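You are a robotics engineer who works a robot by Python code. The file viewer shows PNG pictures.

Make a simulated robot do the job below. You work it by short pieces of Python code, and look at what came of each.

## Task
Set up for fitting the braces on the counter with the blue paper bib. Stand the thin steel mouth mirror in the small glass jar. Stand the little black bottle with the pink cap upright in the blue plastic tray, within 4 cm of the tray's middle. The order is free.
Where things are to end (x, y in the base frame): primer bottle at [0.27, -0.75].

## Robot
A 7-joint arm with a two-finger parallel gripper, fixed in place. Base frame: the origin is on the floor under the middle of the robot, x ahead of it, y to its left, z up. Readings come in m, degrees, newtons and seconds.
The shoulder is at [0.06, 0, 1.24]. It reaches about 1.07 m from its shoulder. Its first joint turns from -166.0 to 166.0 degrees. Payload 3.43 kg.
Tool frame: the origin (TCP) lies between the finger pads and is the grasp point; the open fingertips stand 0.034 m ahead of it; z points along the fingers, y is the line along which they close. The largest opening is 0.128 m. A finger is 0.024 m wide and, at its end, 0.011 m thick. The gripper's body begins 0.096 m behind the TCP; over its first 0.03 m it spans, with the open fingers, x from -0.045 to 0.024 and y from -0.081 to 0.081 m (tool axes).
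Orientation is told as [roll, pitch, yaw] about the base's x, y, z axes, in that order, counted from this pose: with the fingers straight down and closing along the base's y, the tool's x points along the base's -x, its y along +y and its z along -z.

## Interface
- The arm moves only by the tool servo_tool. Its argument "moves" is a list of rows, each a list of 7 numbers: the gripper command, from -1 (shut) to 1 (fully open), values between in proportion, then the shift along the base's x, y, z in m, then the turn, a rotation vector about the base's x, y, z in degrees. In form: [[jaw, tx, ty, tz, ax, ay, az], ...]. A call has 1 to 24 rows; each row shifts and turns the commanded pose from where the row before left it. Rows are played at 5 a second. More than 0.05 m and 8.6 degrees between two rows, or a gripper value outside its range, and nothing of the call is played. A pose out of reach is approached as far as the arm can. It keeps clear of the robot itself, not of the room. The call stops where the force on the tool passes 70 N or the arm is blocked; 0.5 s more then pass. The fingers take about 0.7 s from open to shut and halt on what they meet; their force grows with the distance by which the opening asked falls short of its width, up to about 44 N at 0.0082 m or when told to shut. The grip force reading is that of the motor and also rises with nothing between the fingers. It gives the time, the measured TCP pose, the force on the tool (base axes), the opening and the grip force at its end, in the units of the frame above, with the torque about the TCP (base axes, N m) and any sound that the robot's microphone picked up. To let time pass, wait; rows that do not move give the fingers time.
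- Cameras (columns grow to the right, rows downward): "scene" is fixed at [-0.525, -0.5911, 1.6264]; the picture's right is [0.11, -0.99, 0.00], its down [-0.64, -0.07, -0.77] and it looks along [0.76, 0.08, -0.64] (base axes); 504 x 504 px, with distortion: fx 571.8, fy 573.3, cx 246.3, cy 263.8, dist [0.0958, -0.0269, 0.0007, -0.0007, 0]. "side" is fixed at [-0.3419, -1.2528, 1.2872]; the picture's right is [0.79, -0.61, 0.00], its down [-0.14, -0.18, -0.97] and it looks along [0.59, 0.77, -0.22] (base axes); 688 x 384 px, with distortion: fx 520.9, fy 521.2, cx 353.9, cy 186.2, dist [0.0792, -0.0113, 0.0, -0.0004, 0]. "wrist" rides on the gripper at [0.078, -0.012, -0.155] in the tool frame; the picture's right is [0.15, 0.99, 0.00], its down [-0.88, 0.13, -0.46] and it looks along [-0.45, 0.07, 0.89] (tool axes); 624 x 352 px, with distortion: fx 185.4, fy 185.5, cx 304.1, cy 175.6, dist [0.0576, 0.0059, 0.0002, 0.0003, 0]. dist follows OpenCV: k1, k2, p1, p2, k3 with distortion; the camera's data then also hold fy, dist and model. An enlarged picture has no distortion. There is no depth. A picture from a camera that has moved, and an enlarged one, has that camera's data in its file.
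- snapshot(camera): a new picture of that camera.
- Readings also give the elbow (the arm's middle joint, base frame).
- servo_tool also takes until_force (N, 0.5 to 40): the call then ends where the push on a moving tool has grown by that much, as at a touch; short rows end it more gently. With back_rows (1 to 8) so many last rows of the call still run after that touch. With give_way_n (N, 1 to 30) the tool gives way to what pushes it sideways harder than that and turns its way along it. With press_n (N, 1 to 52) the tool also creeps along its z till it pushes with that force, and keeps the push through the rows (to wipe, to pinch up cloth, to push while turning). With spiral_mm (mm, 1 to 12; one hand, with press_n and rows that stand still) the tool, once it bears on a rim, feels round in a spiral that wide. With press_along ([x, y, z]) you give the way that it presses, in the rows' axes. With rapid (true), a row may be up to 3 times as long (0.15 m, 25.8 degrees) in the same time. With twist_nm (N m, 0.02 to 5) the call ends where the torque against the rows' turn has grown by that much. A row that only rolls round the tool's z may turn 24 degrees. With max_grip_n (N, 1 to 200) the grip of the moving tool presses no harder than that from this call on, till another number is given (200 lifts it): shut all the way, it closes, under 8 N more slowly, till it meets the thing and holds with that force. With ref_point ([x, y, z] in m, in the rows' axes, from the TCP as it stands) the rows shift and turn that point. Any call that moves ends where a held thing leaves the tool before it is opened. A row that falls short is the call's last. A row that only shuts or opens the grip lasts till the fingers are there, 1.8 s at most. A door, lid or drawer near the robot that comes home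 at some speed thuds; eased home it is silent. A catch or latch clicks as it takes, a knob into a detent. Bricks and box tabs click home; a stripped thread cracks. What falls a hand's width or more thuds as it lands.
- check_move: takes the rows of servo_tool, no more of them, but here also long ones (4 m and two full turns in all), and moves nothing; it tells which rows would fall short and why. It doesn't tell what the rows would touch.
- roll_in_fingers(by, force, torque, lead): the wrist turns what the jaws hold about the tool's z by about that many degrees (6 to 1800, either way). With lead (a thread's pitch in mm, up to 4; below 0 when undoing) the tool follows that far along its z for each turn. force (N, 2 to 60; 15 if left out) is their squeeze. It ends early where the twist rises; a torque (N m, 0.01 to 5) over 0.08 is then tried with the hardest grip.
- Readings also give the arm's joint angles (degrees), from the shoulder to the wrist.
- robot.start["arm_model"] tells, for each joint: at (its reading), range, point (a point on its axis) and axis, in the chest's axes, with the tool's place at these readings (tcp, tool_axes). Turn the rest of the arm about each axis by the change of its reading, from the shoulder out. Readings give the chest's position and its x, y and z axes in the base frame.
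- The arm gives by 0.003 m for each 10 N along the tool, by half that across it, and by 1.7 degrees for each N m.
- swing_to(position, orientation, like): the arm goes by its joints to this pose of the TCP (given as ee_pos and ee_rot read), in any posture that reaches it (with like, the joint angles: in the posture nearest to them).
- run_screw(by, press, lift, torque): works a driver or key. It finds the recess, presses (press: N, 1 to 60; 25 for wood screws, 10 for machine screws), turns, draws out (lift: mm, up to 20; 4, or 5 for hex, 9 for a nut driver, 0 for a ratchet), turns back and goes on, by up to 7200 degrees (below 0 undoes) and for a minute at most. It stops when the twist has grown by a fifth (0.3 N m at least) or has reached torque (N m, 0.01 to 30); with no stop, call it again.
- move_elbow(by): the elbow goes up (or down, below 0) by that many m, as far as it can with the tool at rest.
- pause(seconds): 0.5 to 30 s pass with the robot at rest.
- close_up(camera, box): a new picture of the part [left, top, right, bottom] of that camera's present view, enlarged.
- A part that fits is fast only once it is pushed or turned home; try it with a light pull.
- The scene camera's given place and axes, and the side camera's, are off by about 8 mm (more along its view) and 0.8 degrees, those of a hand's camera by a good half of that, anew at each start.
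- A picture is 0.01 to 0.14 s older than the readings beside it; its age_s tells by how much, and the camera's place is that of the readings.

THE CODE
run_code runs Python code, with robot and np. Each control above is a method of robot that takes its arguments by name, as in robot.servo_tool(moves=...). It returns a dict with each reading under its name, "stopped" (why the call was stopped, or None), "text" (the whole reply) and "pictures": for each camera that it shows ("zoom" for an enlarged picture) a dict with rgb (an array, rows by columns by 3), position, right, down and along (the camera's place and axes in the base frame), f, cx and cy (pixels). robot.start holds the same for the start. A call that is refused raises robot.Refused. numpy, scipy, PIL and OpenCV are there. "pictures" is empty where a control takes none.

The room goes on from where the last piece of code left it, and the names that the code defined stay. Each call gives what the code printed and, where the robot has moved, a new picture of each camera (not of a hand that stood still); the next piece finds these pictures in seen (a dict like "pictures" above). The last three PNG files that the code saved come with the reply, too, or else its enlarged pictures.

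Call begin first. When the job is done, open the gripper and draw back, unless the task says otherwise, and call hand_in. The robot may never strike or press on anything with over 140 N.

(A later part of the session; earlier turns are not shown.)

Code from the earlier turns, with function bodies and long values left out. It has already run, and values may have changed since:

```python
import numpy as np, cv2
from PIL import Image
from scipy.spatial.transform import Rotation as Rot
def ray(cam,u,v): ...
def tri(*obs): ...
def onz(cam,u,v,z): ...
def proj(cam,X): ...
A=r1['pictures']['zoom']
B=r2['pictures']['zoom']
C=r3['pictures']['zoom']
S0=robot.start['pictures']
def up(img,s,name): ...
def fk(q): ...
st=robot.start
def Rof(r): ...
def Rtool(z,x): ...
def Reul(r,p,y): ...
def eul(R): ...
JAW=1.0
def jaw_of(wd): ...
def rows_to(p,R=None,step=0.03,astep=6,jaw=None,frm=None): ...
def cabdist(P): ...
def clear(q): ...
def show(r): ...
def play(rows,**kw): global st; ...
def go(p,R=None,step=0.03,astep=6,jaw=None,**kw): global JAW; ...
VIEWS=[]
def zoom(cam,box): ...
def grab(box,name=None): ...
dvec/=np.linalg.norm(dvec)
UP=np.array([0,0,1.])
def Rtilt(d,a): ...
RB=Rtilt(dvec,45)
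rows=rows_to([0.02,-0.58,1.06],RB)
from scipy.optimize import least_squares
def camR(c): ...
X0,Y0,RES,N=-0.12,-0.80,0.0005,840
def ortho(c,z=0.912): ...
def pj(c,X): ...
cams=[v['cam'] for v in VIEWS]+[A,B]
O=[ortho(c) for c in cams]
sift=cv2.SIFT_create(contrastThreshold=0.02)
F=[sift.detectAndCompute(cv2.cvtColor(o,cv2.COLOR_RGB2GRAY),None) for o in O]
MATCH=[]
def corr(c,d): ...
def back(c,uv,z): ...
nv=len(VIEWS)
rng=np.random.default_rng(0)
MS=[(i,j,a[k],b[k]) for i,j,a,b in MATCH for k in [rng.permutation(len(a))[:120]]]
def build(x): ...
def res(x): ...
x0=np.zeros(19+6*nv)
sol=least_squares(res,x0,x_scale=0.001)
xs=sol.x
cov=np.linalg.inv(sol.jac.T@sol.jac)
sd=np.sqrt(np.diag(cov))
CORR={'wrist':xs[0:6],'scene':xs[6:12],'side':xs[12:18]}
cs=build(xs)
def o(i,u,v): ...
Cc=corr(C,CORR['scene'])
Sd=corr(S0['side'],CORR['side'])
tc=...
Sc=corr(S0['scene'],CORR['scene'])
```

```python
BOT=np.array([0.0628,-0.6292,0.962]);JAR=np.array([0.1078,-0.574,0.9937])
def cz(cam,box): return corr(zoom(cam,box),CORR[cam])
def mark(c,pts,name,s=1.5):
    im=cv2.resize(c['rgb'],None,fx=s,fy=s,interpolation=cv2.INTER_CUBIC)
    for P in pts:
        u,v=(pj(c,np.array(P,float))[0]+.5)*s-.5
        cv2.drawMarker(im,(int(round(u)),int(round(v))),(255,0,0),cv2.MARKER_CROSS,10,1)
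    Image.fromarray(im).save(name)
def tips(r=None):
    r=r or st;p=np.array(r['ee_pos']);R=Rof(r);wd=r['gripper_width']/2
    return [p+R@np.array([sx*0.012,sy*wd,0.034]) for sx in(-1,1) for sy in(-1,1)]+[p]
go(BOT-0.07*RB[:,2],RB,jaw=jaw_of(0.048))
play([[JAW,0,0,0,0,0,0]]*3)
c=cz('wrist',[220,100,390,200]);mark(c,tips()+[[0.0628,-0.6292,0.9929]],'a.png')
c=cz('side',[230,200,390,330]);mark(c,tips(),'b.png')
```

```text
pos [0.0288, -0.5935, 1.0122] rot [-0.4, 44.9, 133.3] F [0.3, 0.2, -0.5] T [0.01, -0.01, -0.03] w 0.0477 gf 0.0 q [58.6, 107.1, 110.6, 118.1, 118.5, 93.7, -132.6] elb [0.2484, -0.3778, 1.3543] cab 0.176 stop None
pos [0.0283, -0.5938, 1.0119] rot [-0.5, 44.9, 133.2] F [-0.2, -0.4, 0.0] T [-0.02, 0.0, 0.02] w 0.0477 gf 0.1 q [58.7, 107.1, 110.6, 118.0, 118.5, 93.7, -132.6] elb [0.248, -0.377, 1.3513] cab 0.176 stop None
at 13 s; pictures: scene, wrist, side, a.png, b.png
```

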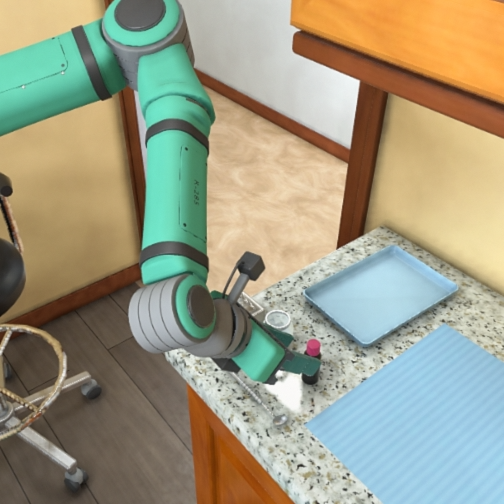

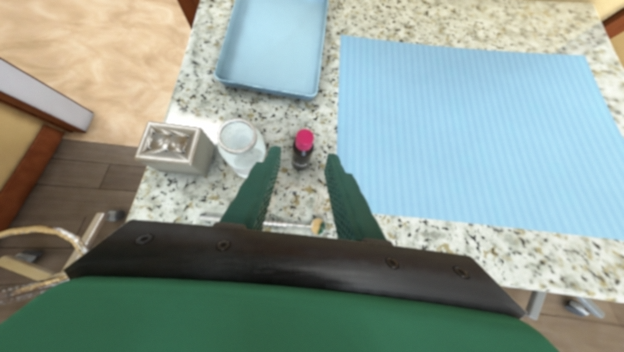

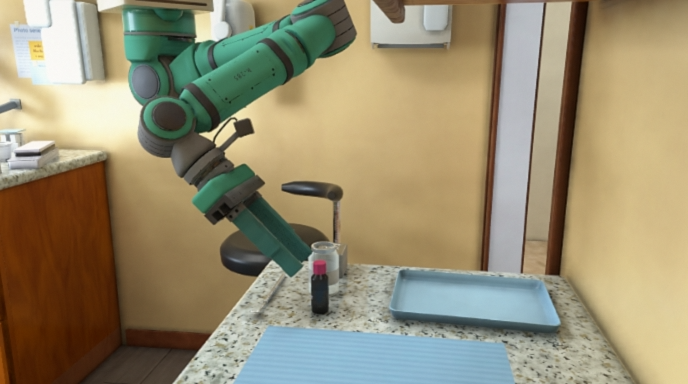

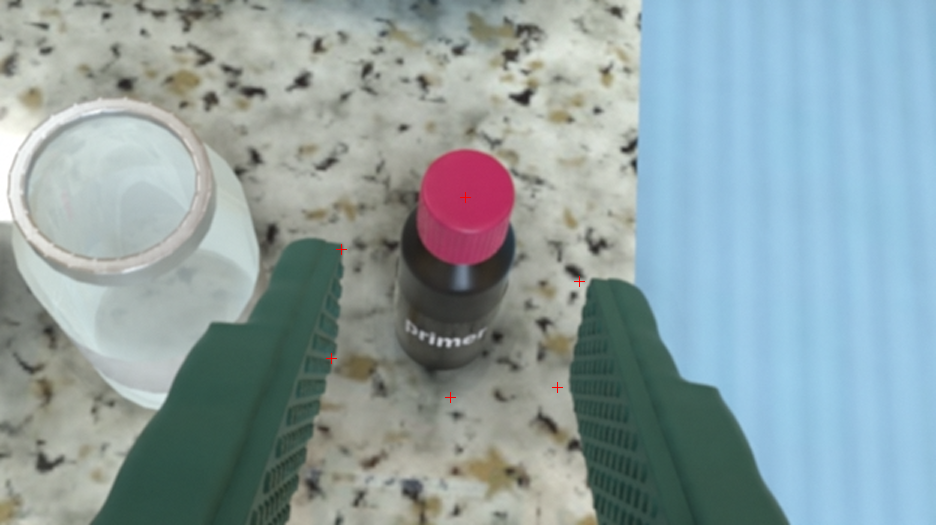

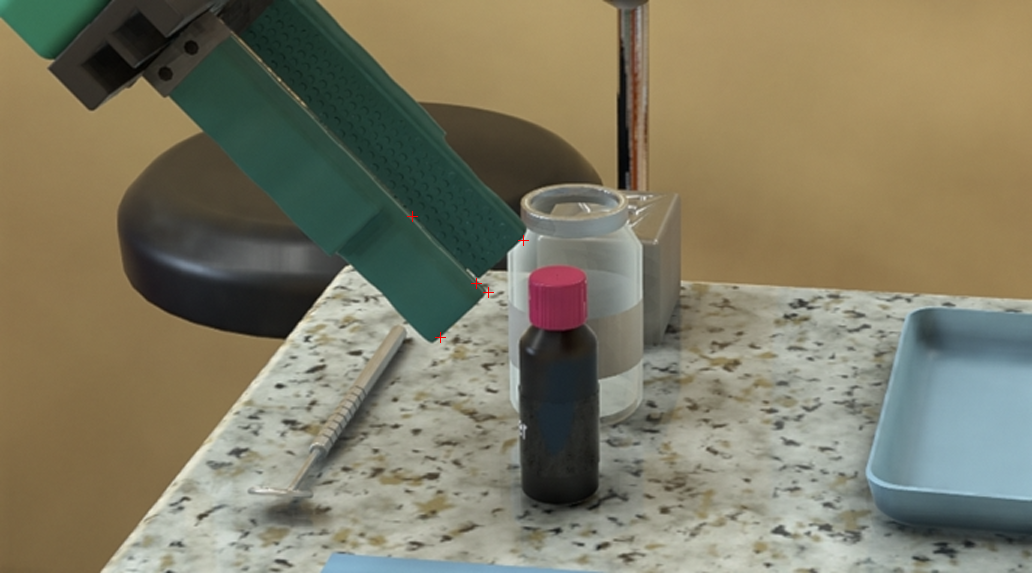

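```python
JAW=jaw_of(0.041);play([[JAW,0,0,0,0,0,0]]*2)
go(BOT+np.array([0.0003,-0.0003,0]),RB,step=0.01,until_force=4)
c=cz('wrist',[220,100,390,200]);mark(c,tips(),'a.png')
c=cz('side',[230,200,390,330]);mark(c,tips(),'b.png')
c=cz('scene',[220,290,360,430]);mark(c,tips(),'c.png')
```

```text
pos [0.0284, -0.5927, 1.0124] rot [-0.5, 44.9, 133.1] F [-0.2, -0.4, -0.6] T [0.0, -0.01, -0.01] w 0.0409 gf 0.0 q [58.6, 107.1, 110.6, 118.0, 118.4, 93.7, -132.5] elb [0.2448, -0.3789, 1.3558] cab 0.176 stop None
pos [0.0632, -0.6289, 0.962] rot [0.0, 44.9, 133.5] F [-0.7, -0.2, -0.4] T [0.0, -0.03, -0.04] w 0.0409 gf 0.1 q [57.1, 103.2, 115.7, 112.6, 124.9, 88.1, -130.1] elb [0.26, -0.3802, 1.3228] cab 0.168 stop None
at 17 s; pictures: scene, wrist, side, a.png, b.png, c.png
```

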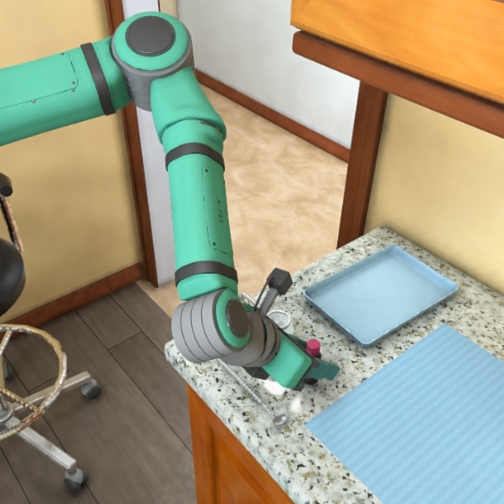

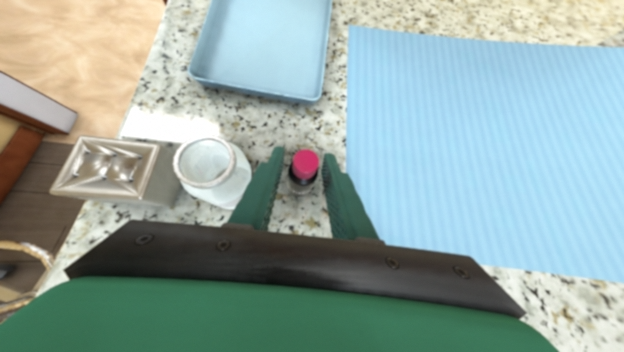

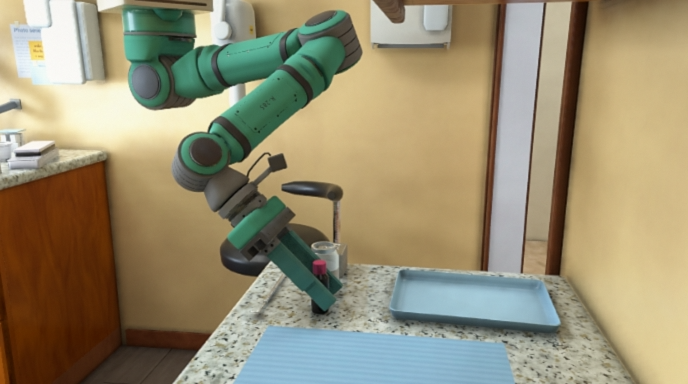

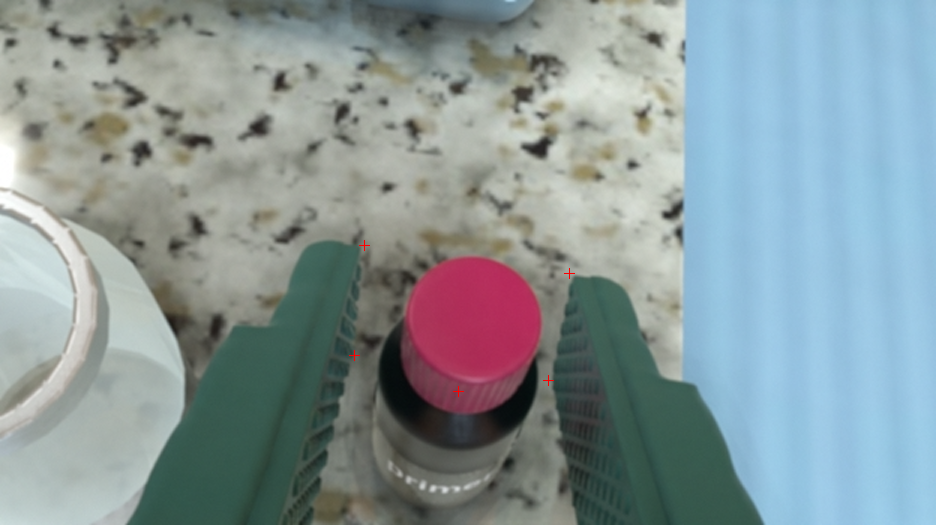

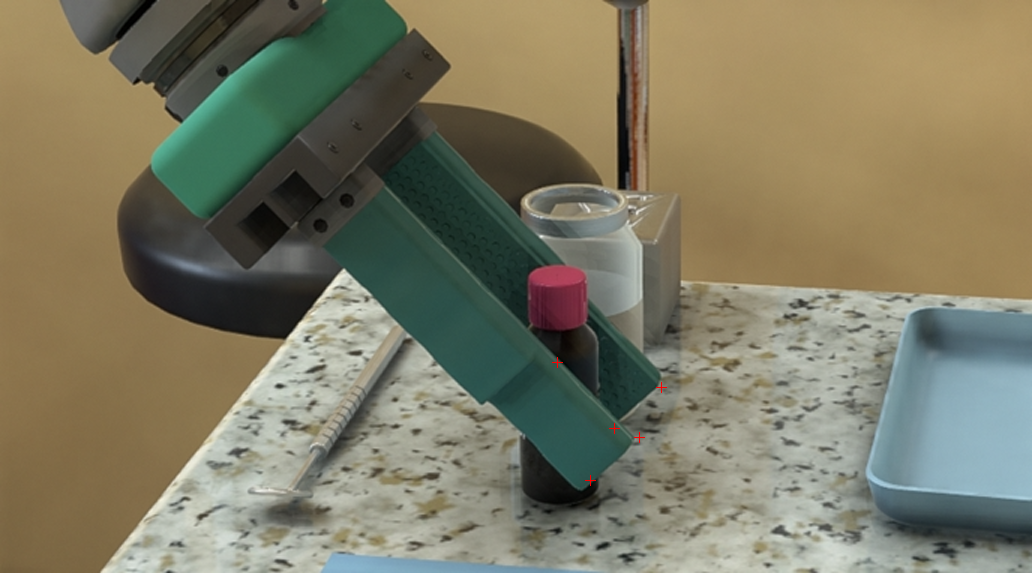

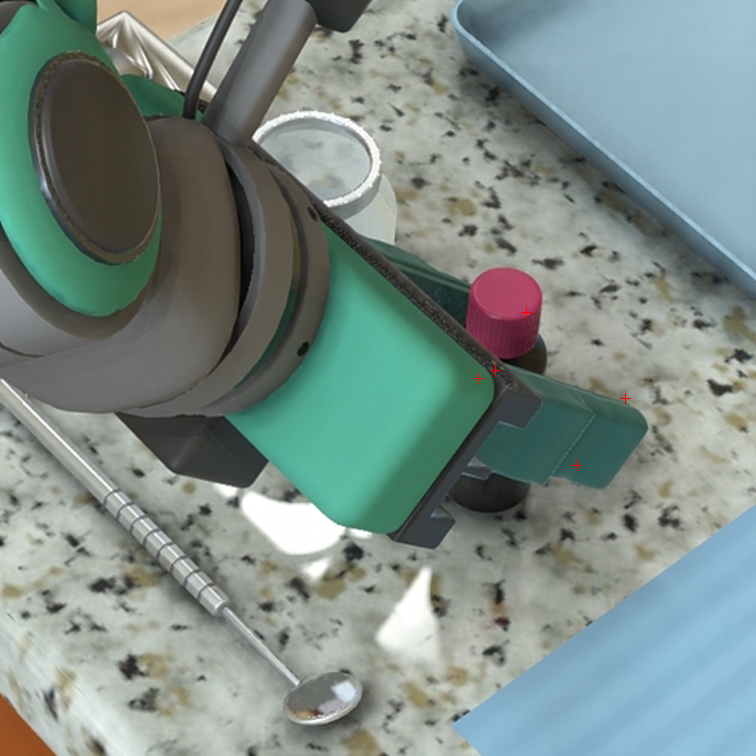

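```python
JAW=-1;play([[JAW,0,0,0,0,0,0]]*6,max_grip_n=15)
GR=np.array(st['ee_pos']);RG=Rof(st)
go(GR+[0,0,0.06],None,step=0.012)
c=cz('wrist',[220,100,390,200]);mark(c,tips(),'a.png')
c=cz('side',[230,200,390,330]);mark(c,tips(),'b.png')
print(robot.check_move(moves=rows_to([0.268,-0.75,1.022],RB))['text'])
```

```text
pos [0.0634, -0.628, 0.9617] rot [0.4, 45.2, 134.0] F [-0.2, 0.2, 0.1] T [-0.02, 0.0, 0.03] w 0.0266 gf 12.0 q [57.1, 103.0, 115.7, 112.7, 125.3, 88.4, -130.5] elb [0.2622, -0.3768, 1.3191] cab 0.169 stop None
pos [0.0629, -0.6285, 1.022] rot [0.4, 45.1, 133.9] F [0.7, -1.0, -0.9] T [-0.02, -0.01, -0.02] w 0.0266 gf 12.3 q [55.4, 108.2, 110.8, 114.1, 119.8, 89.2, -127.3] elb [0.2638, -0.3659, 1.3629] cab 0.165 stop None
every row is in reach
at 21 s; pictures: scene, wrist, side, a.png, b.png
```

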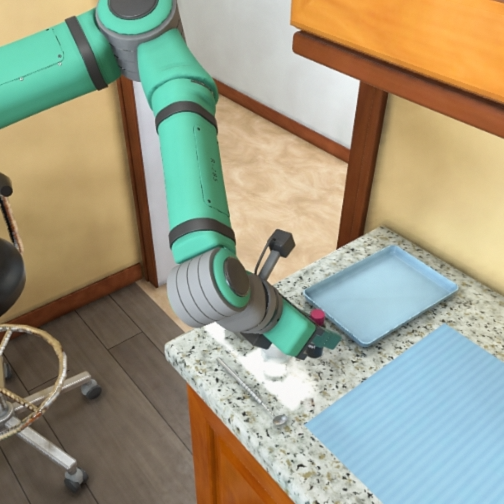

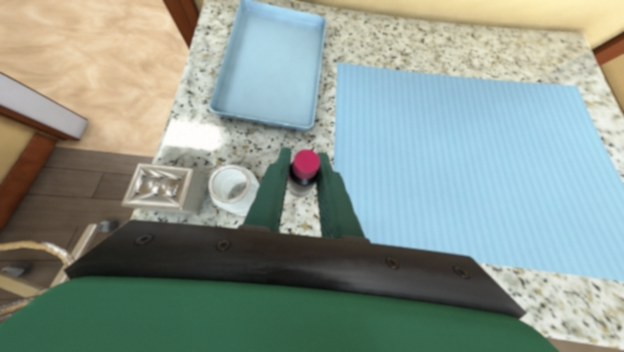

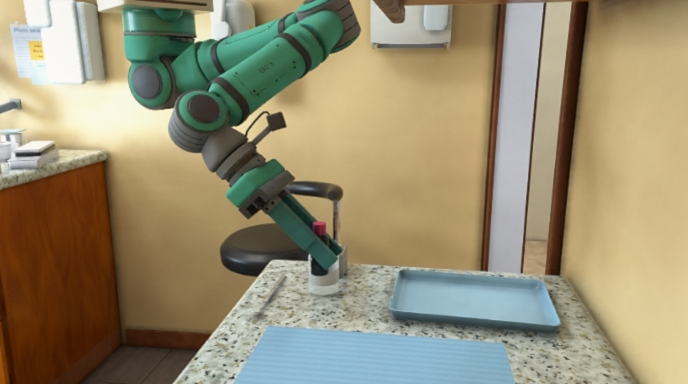

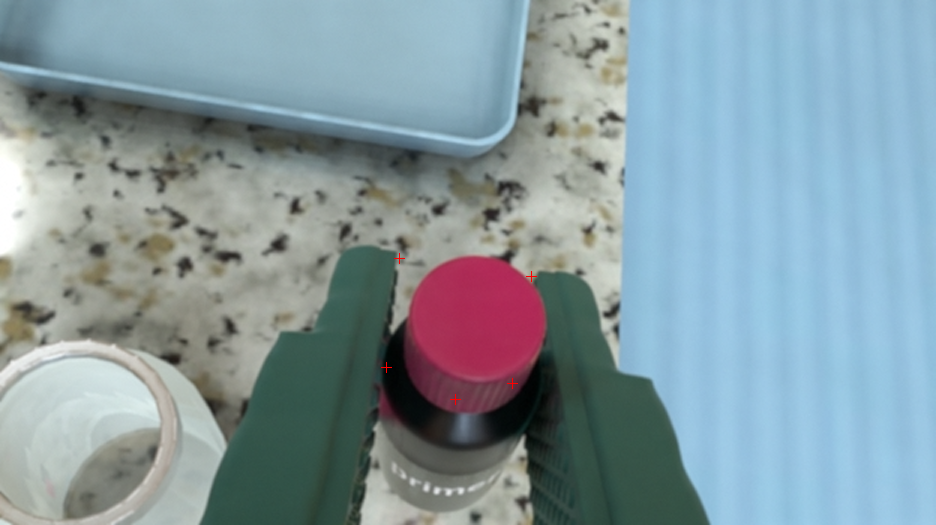

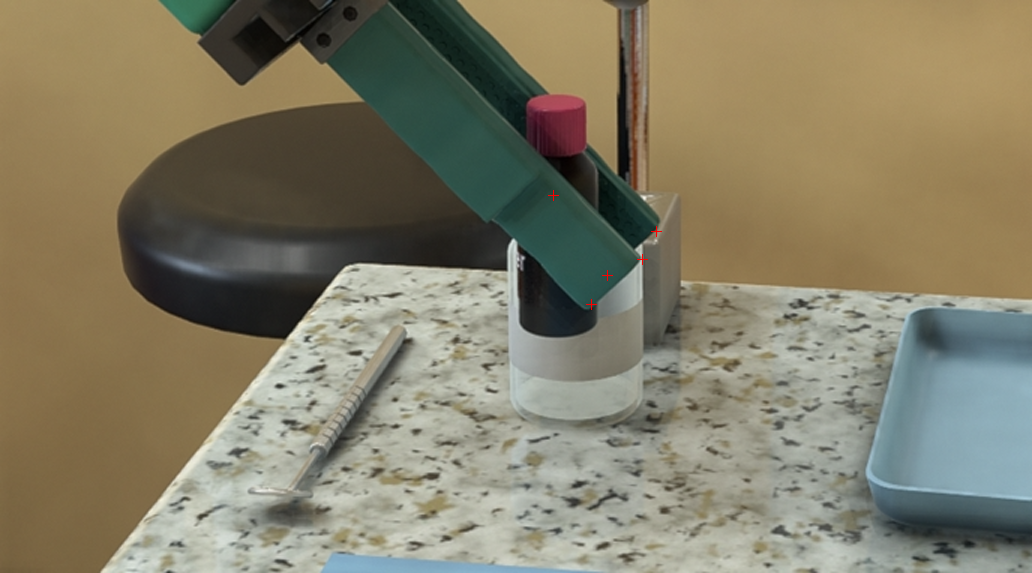

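```python
for p in ([0.125,-0.68,1.022],[0.20,-0.72,1.022],[0.268,-0.75,1.015]):
    go(p,RG,step=0.02)
    if st['stopped'] or clear(st['joint angles'])<0.11: print('halt');break
c=cz('side',[370,200,580,345]);mark(c,tips(),'b.png')
```

```text
pos [0.1251, -0.6799, 1.0216] rot [0.3, 45.2, 134.0] F [-0.4, 0.2, 0.3] T [0.06, 0.01, -0.02] w 0.0266 gf 11.7 q [51.1, 107.8, 112.1, 106.8, 121.7, 82.1, -118.8] elb [0.2937, -0.3452, 1.3551] cab 0.141 stop None
pos [0.1999, -0.7213, 1.0234] rot [0.2, 45.1, 133.9] F [0.0, 0.3, 0.4] T [0.0, 0.02, 0.01] w 0.0266 gf 12.0 q [46.8, 107.0, 113.2, 99.1, 122.6, 74.6, -110.1] elb [0.3225, -0.33, 1.3514] cab 0.119 stop None
pos [0.2686, -0.7481, 1.0144] rot [0.7, 45.4, 134.1] F [-0.8, 0.2, 0.1] T [-0.01, -0.01, -0.02] w 0.0266 gf 11.9 q [43.5, 105.3, 114.3, 92.6, 123.9, 68.2, -103.7] elb [0.3412, -0.3203, 1.3434] cab 0.106 stop None
halt
at 25 s; pictures: scene, wrist, side, b.png
```

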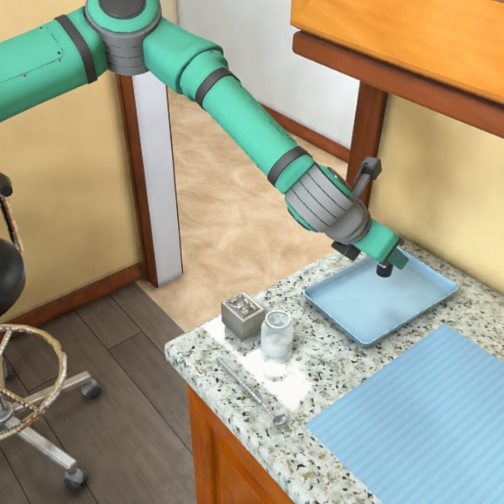

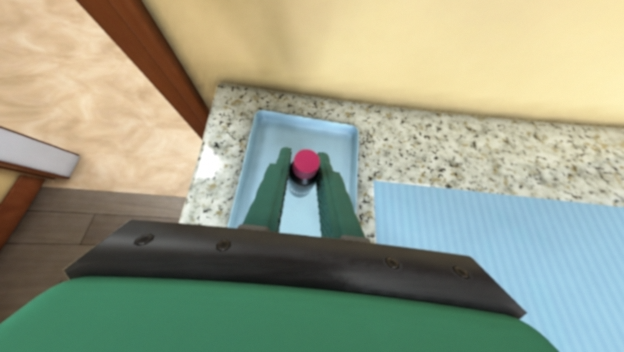

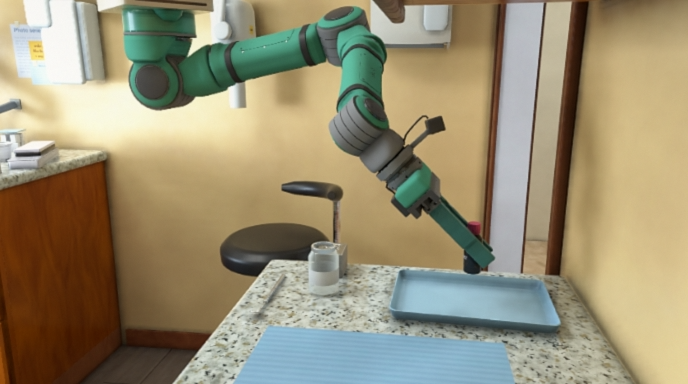

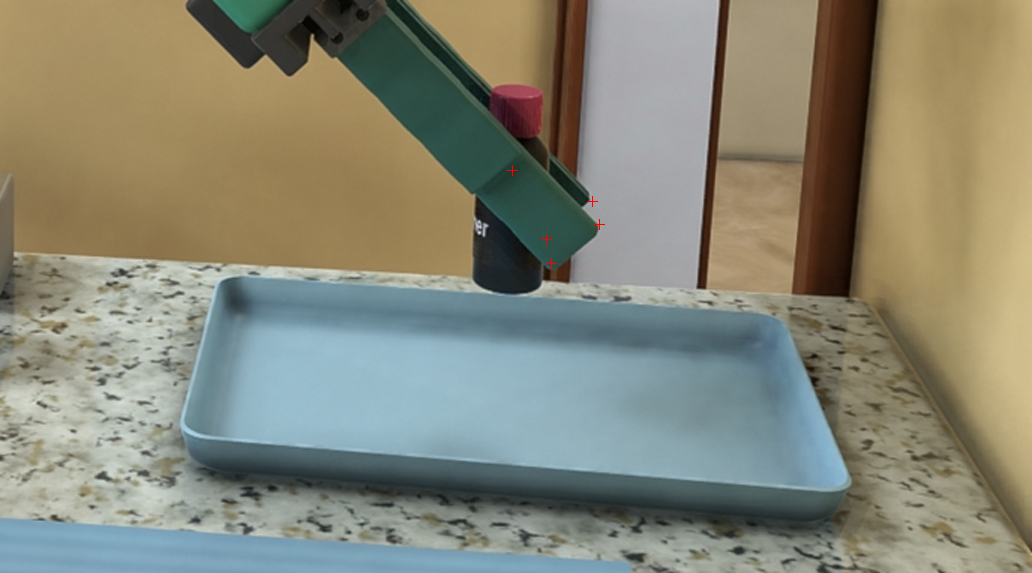

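```python
go([0.268,-0.75,0.976],RG,step=0.012)
play([[JAW,0,0,-0.0012,0,0,0]]*14,until_force=2.5)
print(robot.pause(seconds=0.5)['ft_force'])
c=cz('side',[370,200,580,345]);mark(c,tips(),'b.png')
```

```text
pos [0.267, -0.7514, 0.9756] rot [0.1, 45.2, 133.8] F [0.3, 0.4, 0.1] T [-0.01, 0.01, 0.03] w 0.0266 gf 11.7 q [44.9, 102.4, 116.7, 90.7, 126.3, 67.2, -105.2] elb [0.341, -0.3285, 1.3155] cab 0.126 stop None
clock: 29.3
ee_pos: [0.2674, -0.7523, 0.965]
ee_rot: [0.1, 45.2, 133.8]
ft_force: [0.1, 0.2, 0.8]
wrist_torque: [0.03, 0.01, 0.02]
gripper_width: 0.0266
gripper_force: 12.1
joint angles: [45.1, 101.4, 117.1, 90.3, 127.2, 67.1, -105.5]
elbow: [0.3371, -0.3293, 1.309]
joints allow a turn about the tool's z of: [290.0, -100.0]
chest position: [0.0599, 0.0007, 1.2407]
chest axes: [[1.0, 0.0, 0.0001], [0.0, 1.0, 0.0001], [-0.0001, -0.0001, 1.0]]
stopped in row 12: the force on the tool changed by as much as was asked; the commanded pose now lies on the row's line, as far along as the tool got
pos [0.2674, -0.7523, 0.965] rot [0.1, 45.2, 133.8] F [0.1, 0.2, 0.8] T [0.03, 0.01, 0.02] w 0.0266 gf 12.1 q [45.1, 101.4, 117.1, 90.3, 127.2, 67.1, -105.5] elb [0.3371, -0.3293, 1.309] cab 0.134 stop stopped in row 12: the force on the tool changed by as much as was asked; the commanded pose now lies on the row's line, as far along as the tool got
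[-0.5, 0.8, 0.0]
at 30 s; pictures: scene, wrist, side, b.png
```

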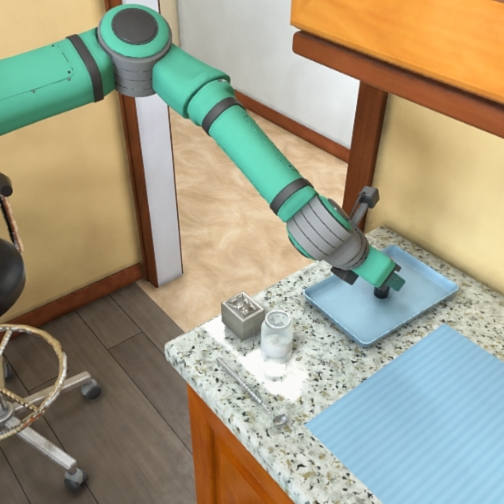

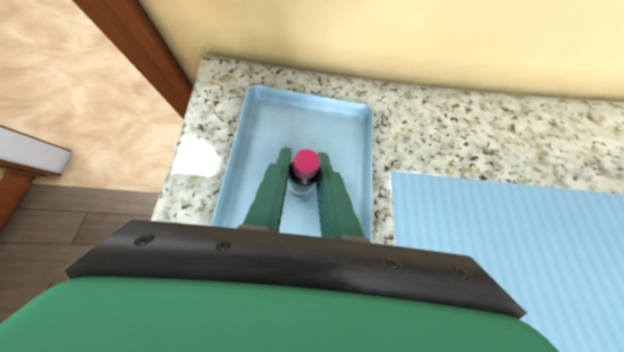

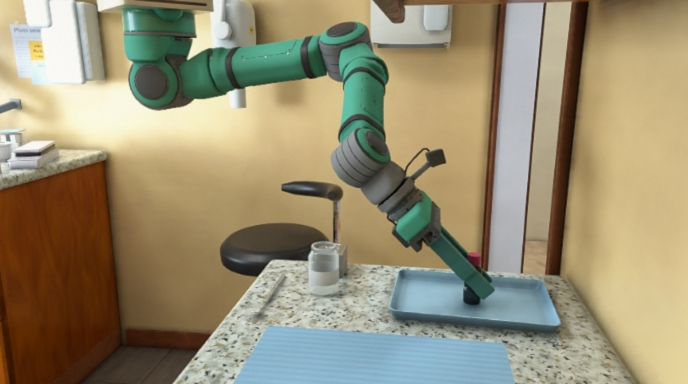

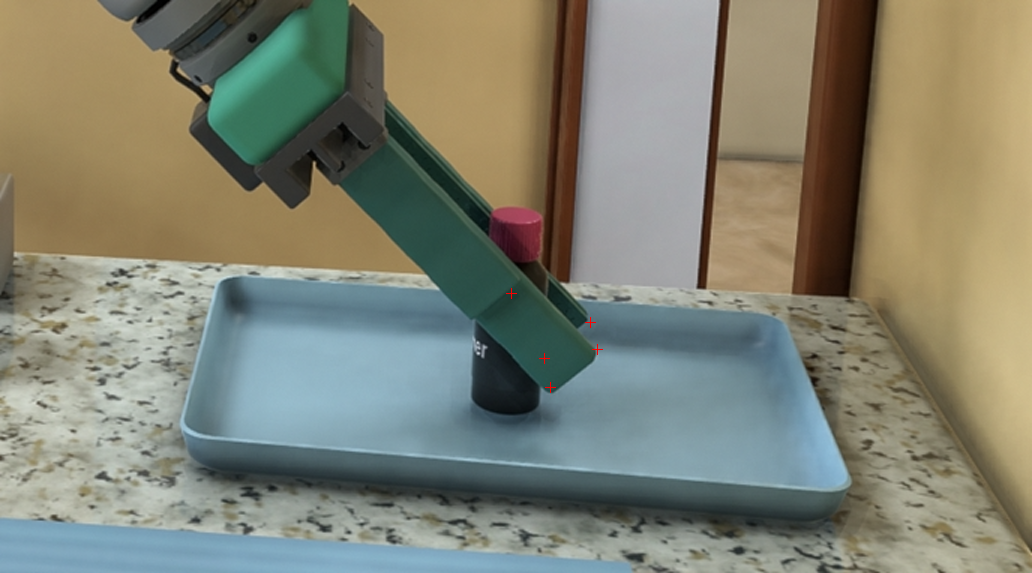

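```python
play([[jaw_of(wd),0,0,0,0,0,0] for wd in (0.03,0.034,0.04,0.046,0.054,0.054)]);JAW=jaw_of(0.054)
p=np.array(st['ee_pos'])
go(p-0.07*dvec+[0,0,0.035],None,step=0.012)
go([0.13,-0.645,1.05],None,step=0.02)
c=cz('side',[370,200,580,345]);mark(c,[[0.27,-0.75,0.917]],'b.png')
```

```text
pos [0.2674, -0.7527, 0.9652] rot [0.3, 45.0, 133.8] F [-0.9, 0.5, -0.4] T [-0.02, -0.04, 0.03] w 0.0546 gf 0.0 q [45.1, 101.3, 117.0, 90.3, 127.2, 67.1, -105.4] elb [0.338, -0.329, 1.3054] cab 0.134 stop None
pos [0.2183, -0.7008, 1.0012] rot [0.4, 45.0, 133.8] F [0.5, -0.1, 0.1] T [0.0, 0.0, 0.0] w 0.0546 gf 0.0 q [43.6, 105.4, 113.8, 102.8, 126.0, 74.7, -111.8] elb [0.3399, -0.3207, 1.3412] cab 0.135 stop None
pos [0.1311, -0.6451, 1.0493] rot [0.2, 45.2, 133.9] F [-0.3, 0.1, -0.5] T [0.0, 0.04, 0.03] w 0.0546 gf 0.0 q [46.4, 107.9, 106.7, 113.6, 121.4, 87.0, -118.7] elb [0.3186, -0.3265, 1.3638] cab 0.155 stop None
at 35 s; pictures: scene, wrist, side, b.png
```

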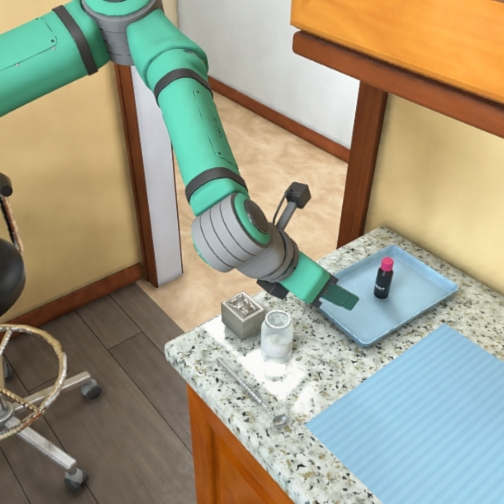

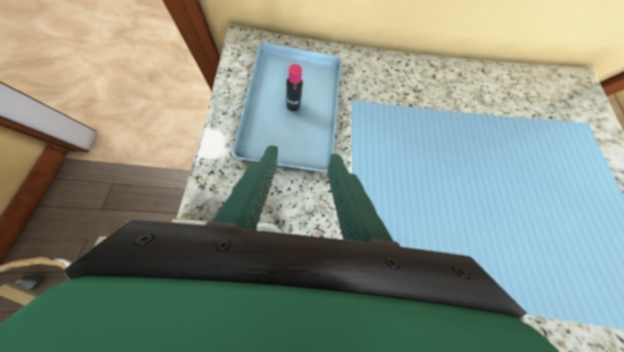

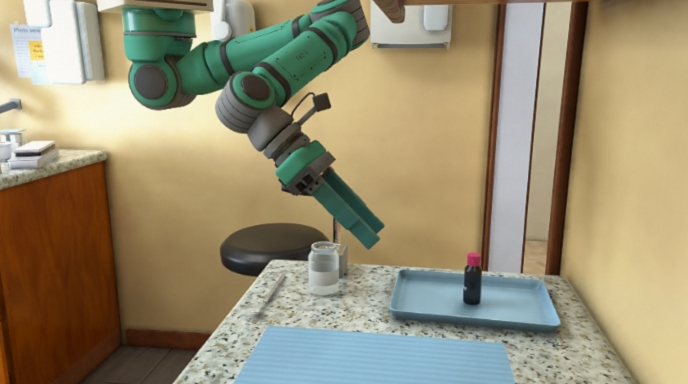

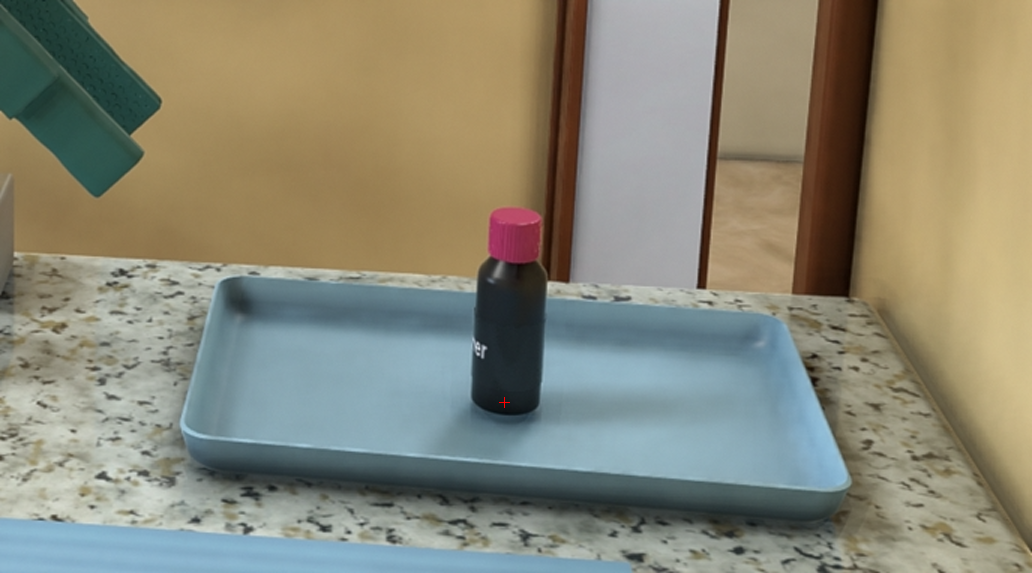

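```python
ME=np.array([0.0852,-0.4819,0.918]);MN=np.array([0.0076,-0.5582,0.918]);h=(MN-ME)/np.linalg.norm(MN-ME)
RM=Rtool([0,0,-1],h);print(eul(RM))
MG=ME+0.098*h
go([0.03,-0.56,1.085],Rtilt(dvec,30),step=0.025)
go([MG[0],MG[1],1.07],RM,jaw=jaw_of(0.028))
go([MG[0],MG[1],0.975],RM,step=0.02)
c=cz('wrist',[230,90,390,210]);mark(c,tips()+[ME,MN,MG],'a.png')
c=cz('side',[220,230,340,335]);mark(c,tips()+[MG],'b.png')
```

```text
[ 0.    0.   44.52]
pos [0.0307, -0.5601, 1.0854] rot [0.2, 30.0, 133.9] F [0.0, 0.4, 0.3] T [0.0, 0.01, 0.01] w 0.0546 gf 0.0 q [48.9, 108.9, 94.5, 119.2, 101.3, 92.5, -122.0] elb [0.2998, -0.3371, 1.3759] cab 0.177 stop None
pos [0.0136, -0.5513, 1.0682] rot [-0.2, 0.2, 44.6] F [-0.1, 0.8, 0.4] T [0.01, -0.02, 0.02] w 0.0278 gf 0.0 q [44.9, 100.9, 88.4, 106.4, 79.2, 88.2, -15.9] elb [0.3298, -0.3298, 1.3244] cab 0.135 stop None
pos [0.0151, -0.5507, 0.9751] rot [0.4, -0.2, 44.7] F [-0.4, -0.8, 0.5] T [-0.02, -0.01, 0.04] w 0.0278 gf 0.1 q [45.5, 94.8, 95.9, 107.1, 86.8, 83.0, -16.7] elb [0.335, -0.3368, 1.2721] cab 0.155 stop None
at 41 s; pictures: scene, wrist, side, a.png, b.png
```

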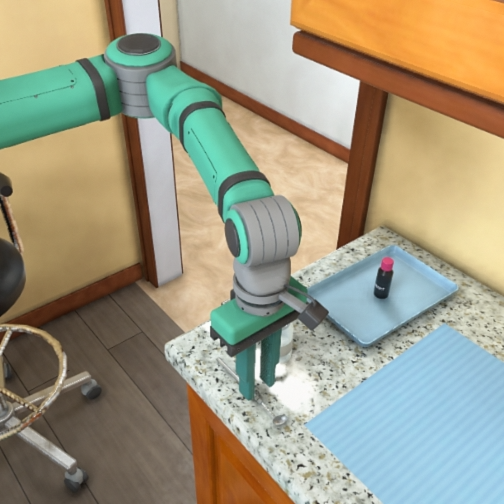

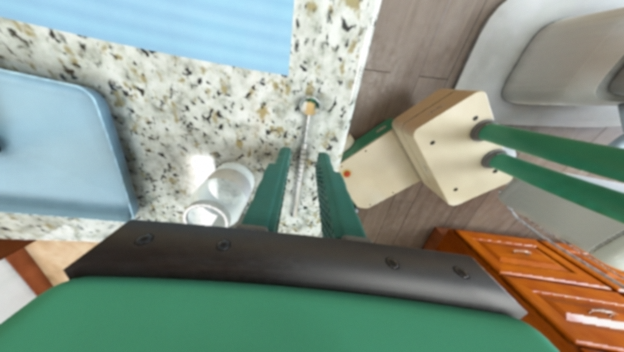

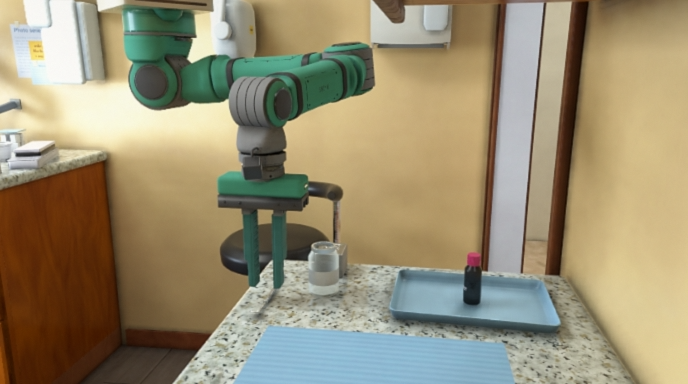

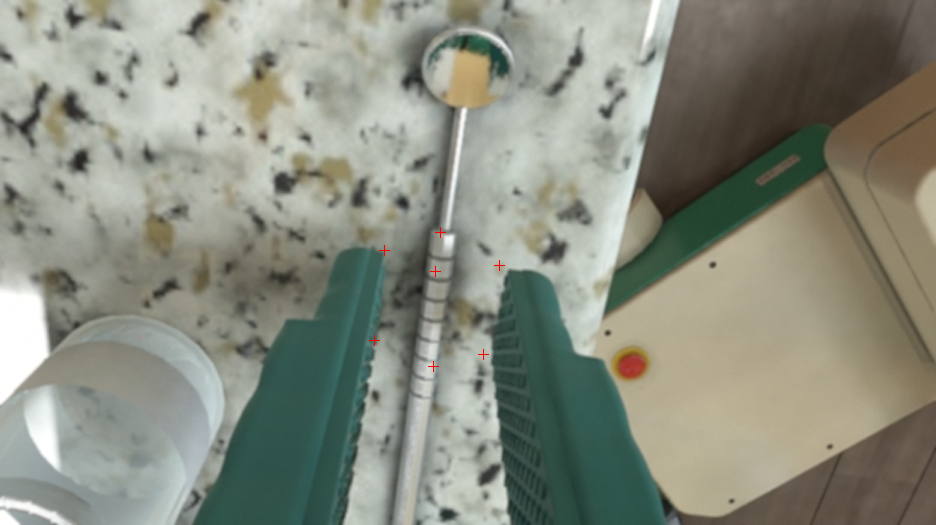

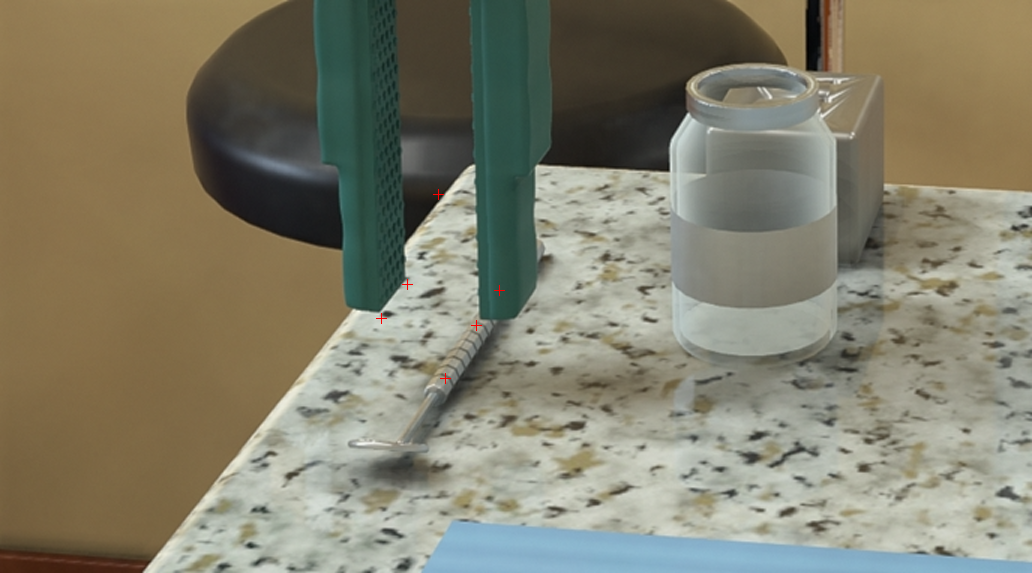

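```python
go([MG[0],MG[1],0.956],RM,step=0.006)
play([[JAW,0,0,-0.001,0,0,0]]*12,until_force=2.5)
ZT=st['ee_pos'][2]
c=cz('wrist',[230,90,390,210]);mark(c,tips()+[ME,MN,MG],'a.png')
c=cz('side',[220,260,320,330]);mark(c,tips()+[MG],'b.png')
```

```text
pos [0.0158, -0.5504, 0.9576] rot [-0.2, 0.0, 44.2] F [0.0, 0.2, -0.1] T [-0.01, -0.02, 0.03] w 0.0278 gf 0.0 q [45.6, 93.8, 97.5, 107.4, 88.9, 81.9, -17.0] elb [0.3357, -0.3384, 1.2625] cab 0.163 stop None
clock: 45.3
ee_pos: [0.0159, -0.5493, 0.9482]
ee_rot: [-0.1, 0.0, 44.2]
ft_force: [0.2, 0.6, 1.1]
wrist_torque: [0.01, -0.03, 0.01]
gripper_width: 0.0278
gripper_force: 0.0
joint angles: [45.6, 93.1, 98.2, 107.2, 89.7, 81.3, -17.0]
elbow: [0.3348, -0.3388, 1.2592]
joints allow a turn about the tool's z of: [180.0, -150.0]
chest position: [0.0599, 0.0006, 1.2407]
chest axes: [[1.0, 0.0, 0.0001], [0.0, 1.0, 0.0001], [-0.0001, -0.0001, 1.0]]
stopped in row 11: the force on the tool changed by as much as was asked; the commanded pose now lies on the row's line, as far along as the tool got
pos [0.0159, -0.5493, 0.9482] rot [-0.1, 0.0, 44.2] F [0.2, 0.6, 1.1] T [0.01, -0.03, 0.01] w 0.0278 gf 0.0 q [45.6, 93.1, 98.2, 107.2, 89.7, 81.3, -17.0] elb [0.3348, -0.3388, 1.2592] cab 0.167 stop stopped in row 11: the force on the tool changed by as much as was asked; the commanded pose now lies on the row's line, as far along as the tool got
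at 45 s; pictures: scene, wrist, side, a.png, b.png
```

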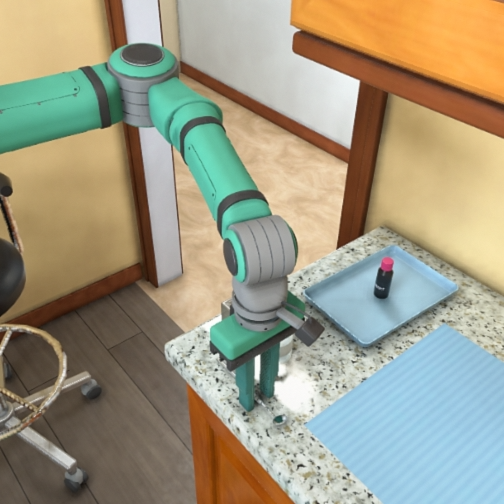

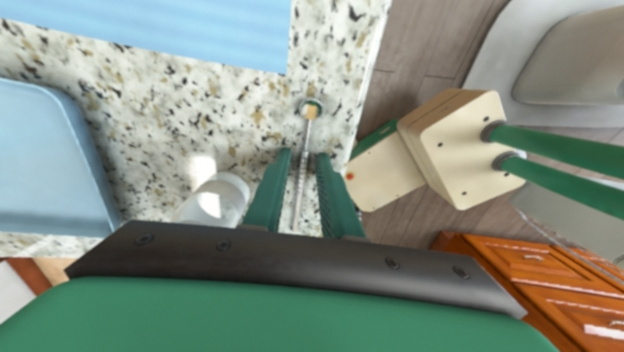

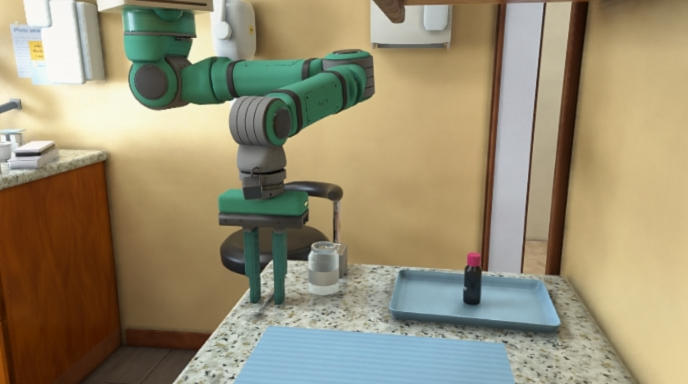

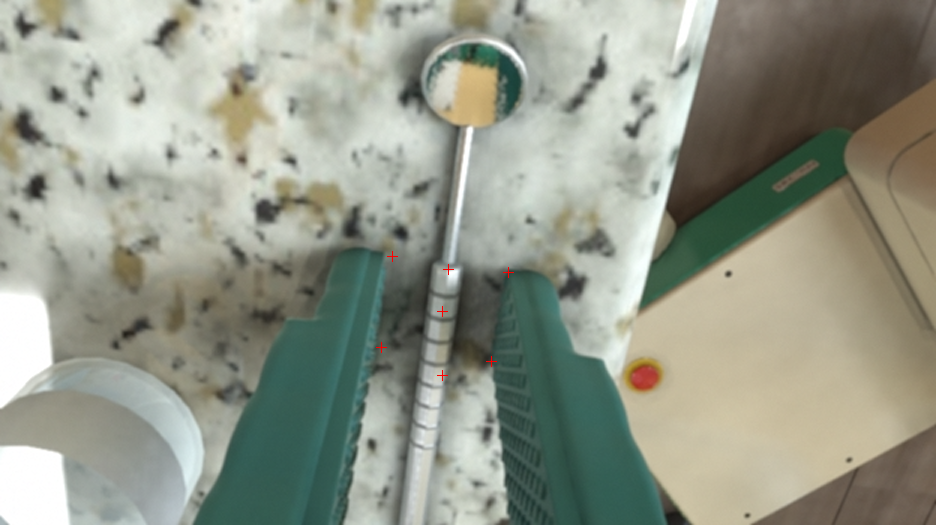

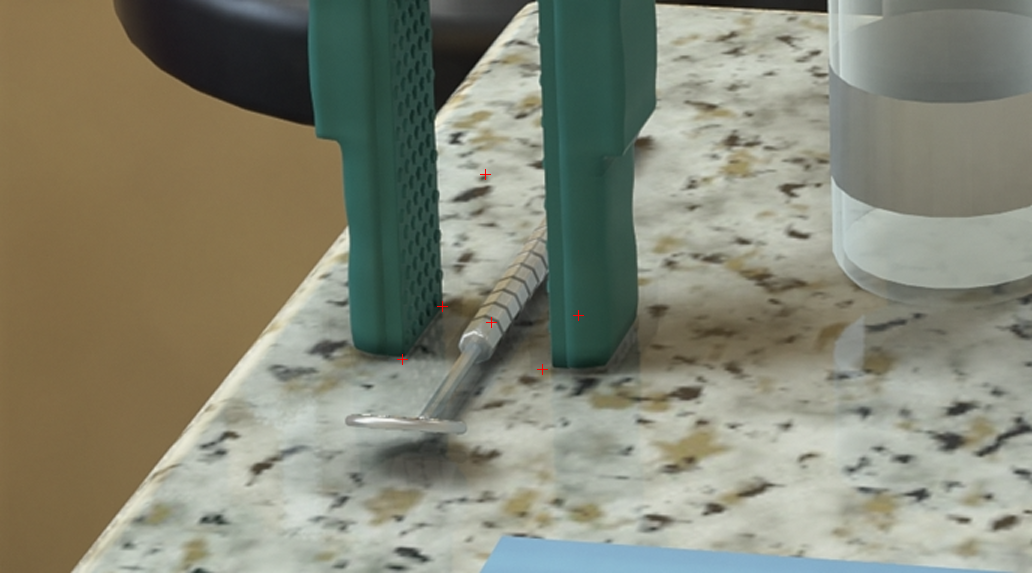

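```python
play([[JAW,0,0,0.0005,0,0,0],[JAW,0,0,0,0,0,0]])
JAW=-1
play([[jaw_of(0.018),0,0,0,0,0,0],[jaw_of(0.012),0,0,0,0,0,0]]+[[JAW,0,0,0,0,0,0]]*5,max_grip_n=28)
PG=np.array(st['ee_pos']);RGM=Rof(st)
play([[JAW,0,0,0.004,0,0,0]]*3+[[JAW,0,0,0.008,0,0,0]]*3)
c=cz('wrist',[230,90,390,240]);mark(c,tips(),'a.png')
c=cz('side',[210,230,340,330]);mark(c,tips(),'b.png')
c=cz('scene',[190,320,320,450]);mark(c,tips(),'c.png')
```

```text
pos [0.0159, -0.5507, 0.9484] rot [-0.2, 0.0, 44.2] F [-1.5, 0.5, -0.1] T [-0.01, -0.04, 0.02] w 0.0278 gf 0.1 q [45.7, 93.2, 98.2, 107.2, 89.6, 81.3, -17.0] elb [0.3348, -0.3388, 1.2592] cab 0.167 stop None
pos [0.0156, -0.5508, 0.9488] rot [-0.2, -0.1, 44.2] F [-0.9, 0.6, 0.1] T [0.05, -0.03, -0.01] w 0.0057 gf 27.0 q [45.6, 93.2, 98.2, 107.3, 89.6, 81.4, -17.1] elb [0.3348, -0.3388, 1.2592] cab 0.167 stop None
pos [0.0169, -0.5503, 0.9842] rot [-0.2, -0.1, 44.2] F [-0.2, -0.5, -0.4] T [-0.01, 0.0, 0.03] w 0.0057 gf 27.1 q [45.3, 95.7, 95.4, 107.5, 86.4, 83.3, -16.7] elb [0.3382, -0.3366, 1.28] cab 0.152 stop None
at 49 s; pictures: scene, wrist, side, a.png, b.png, c.png
```

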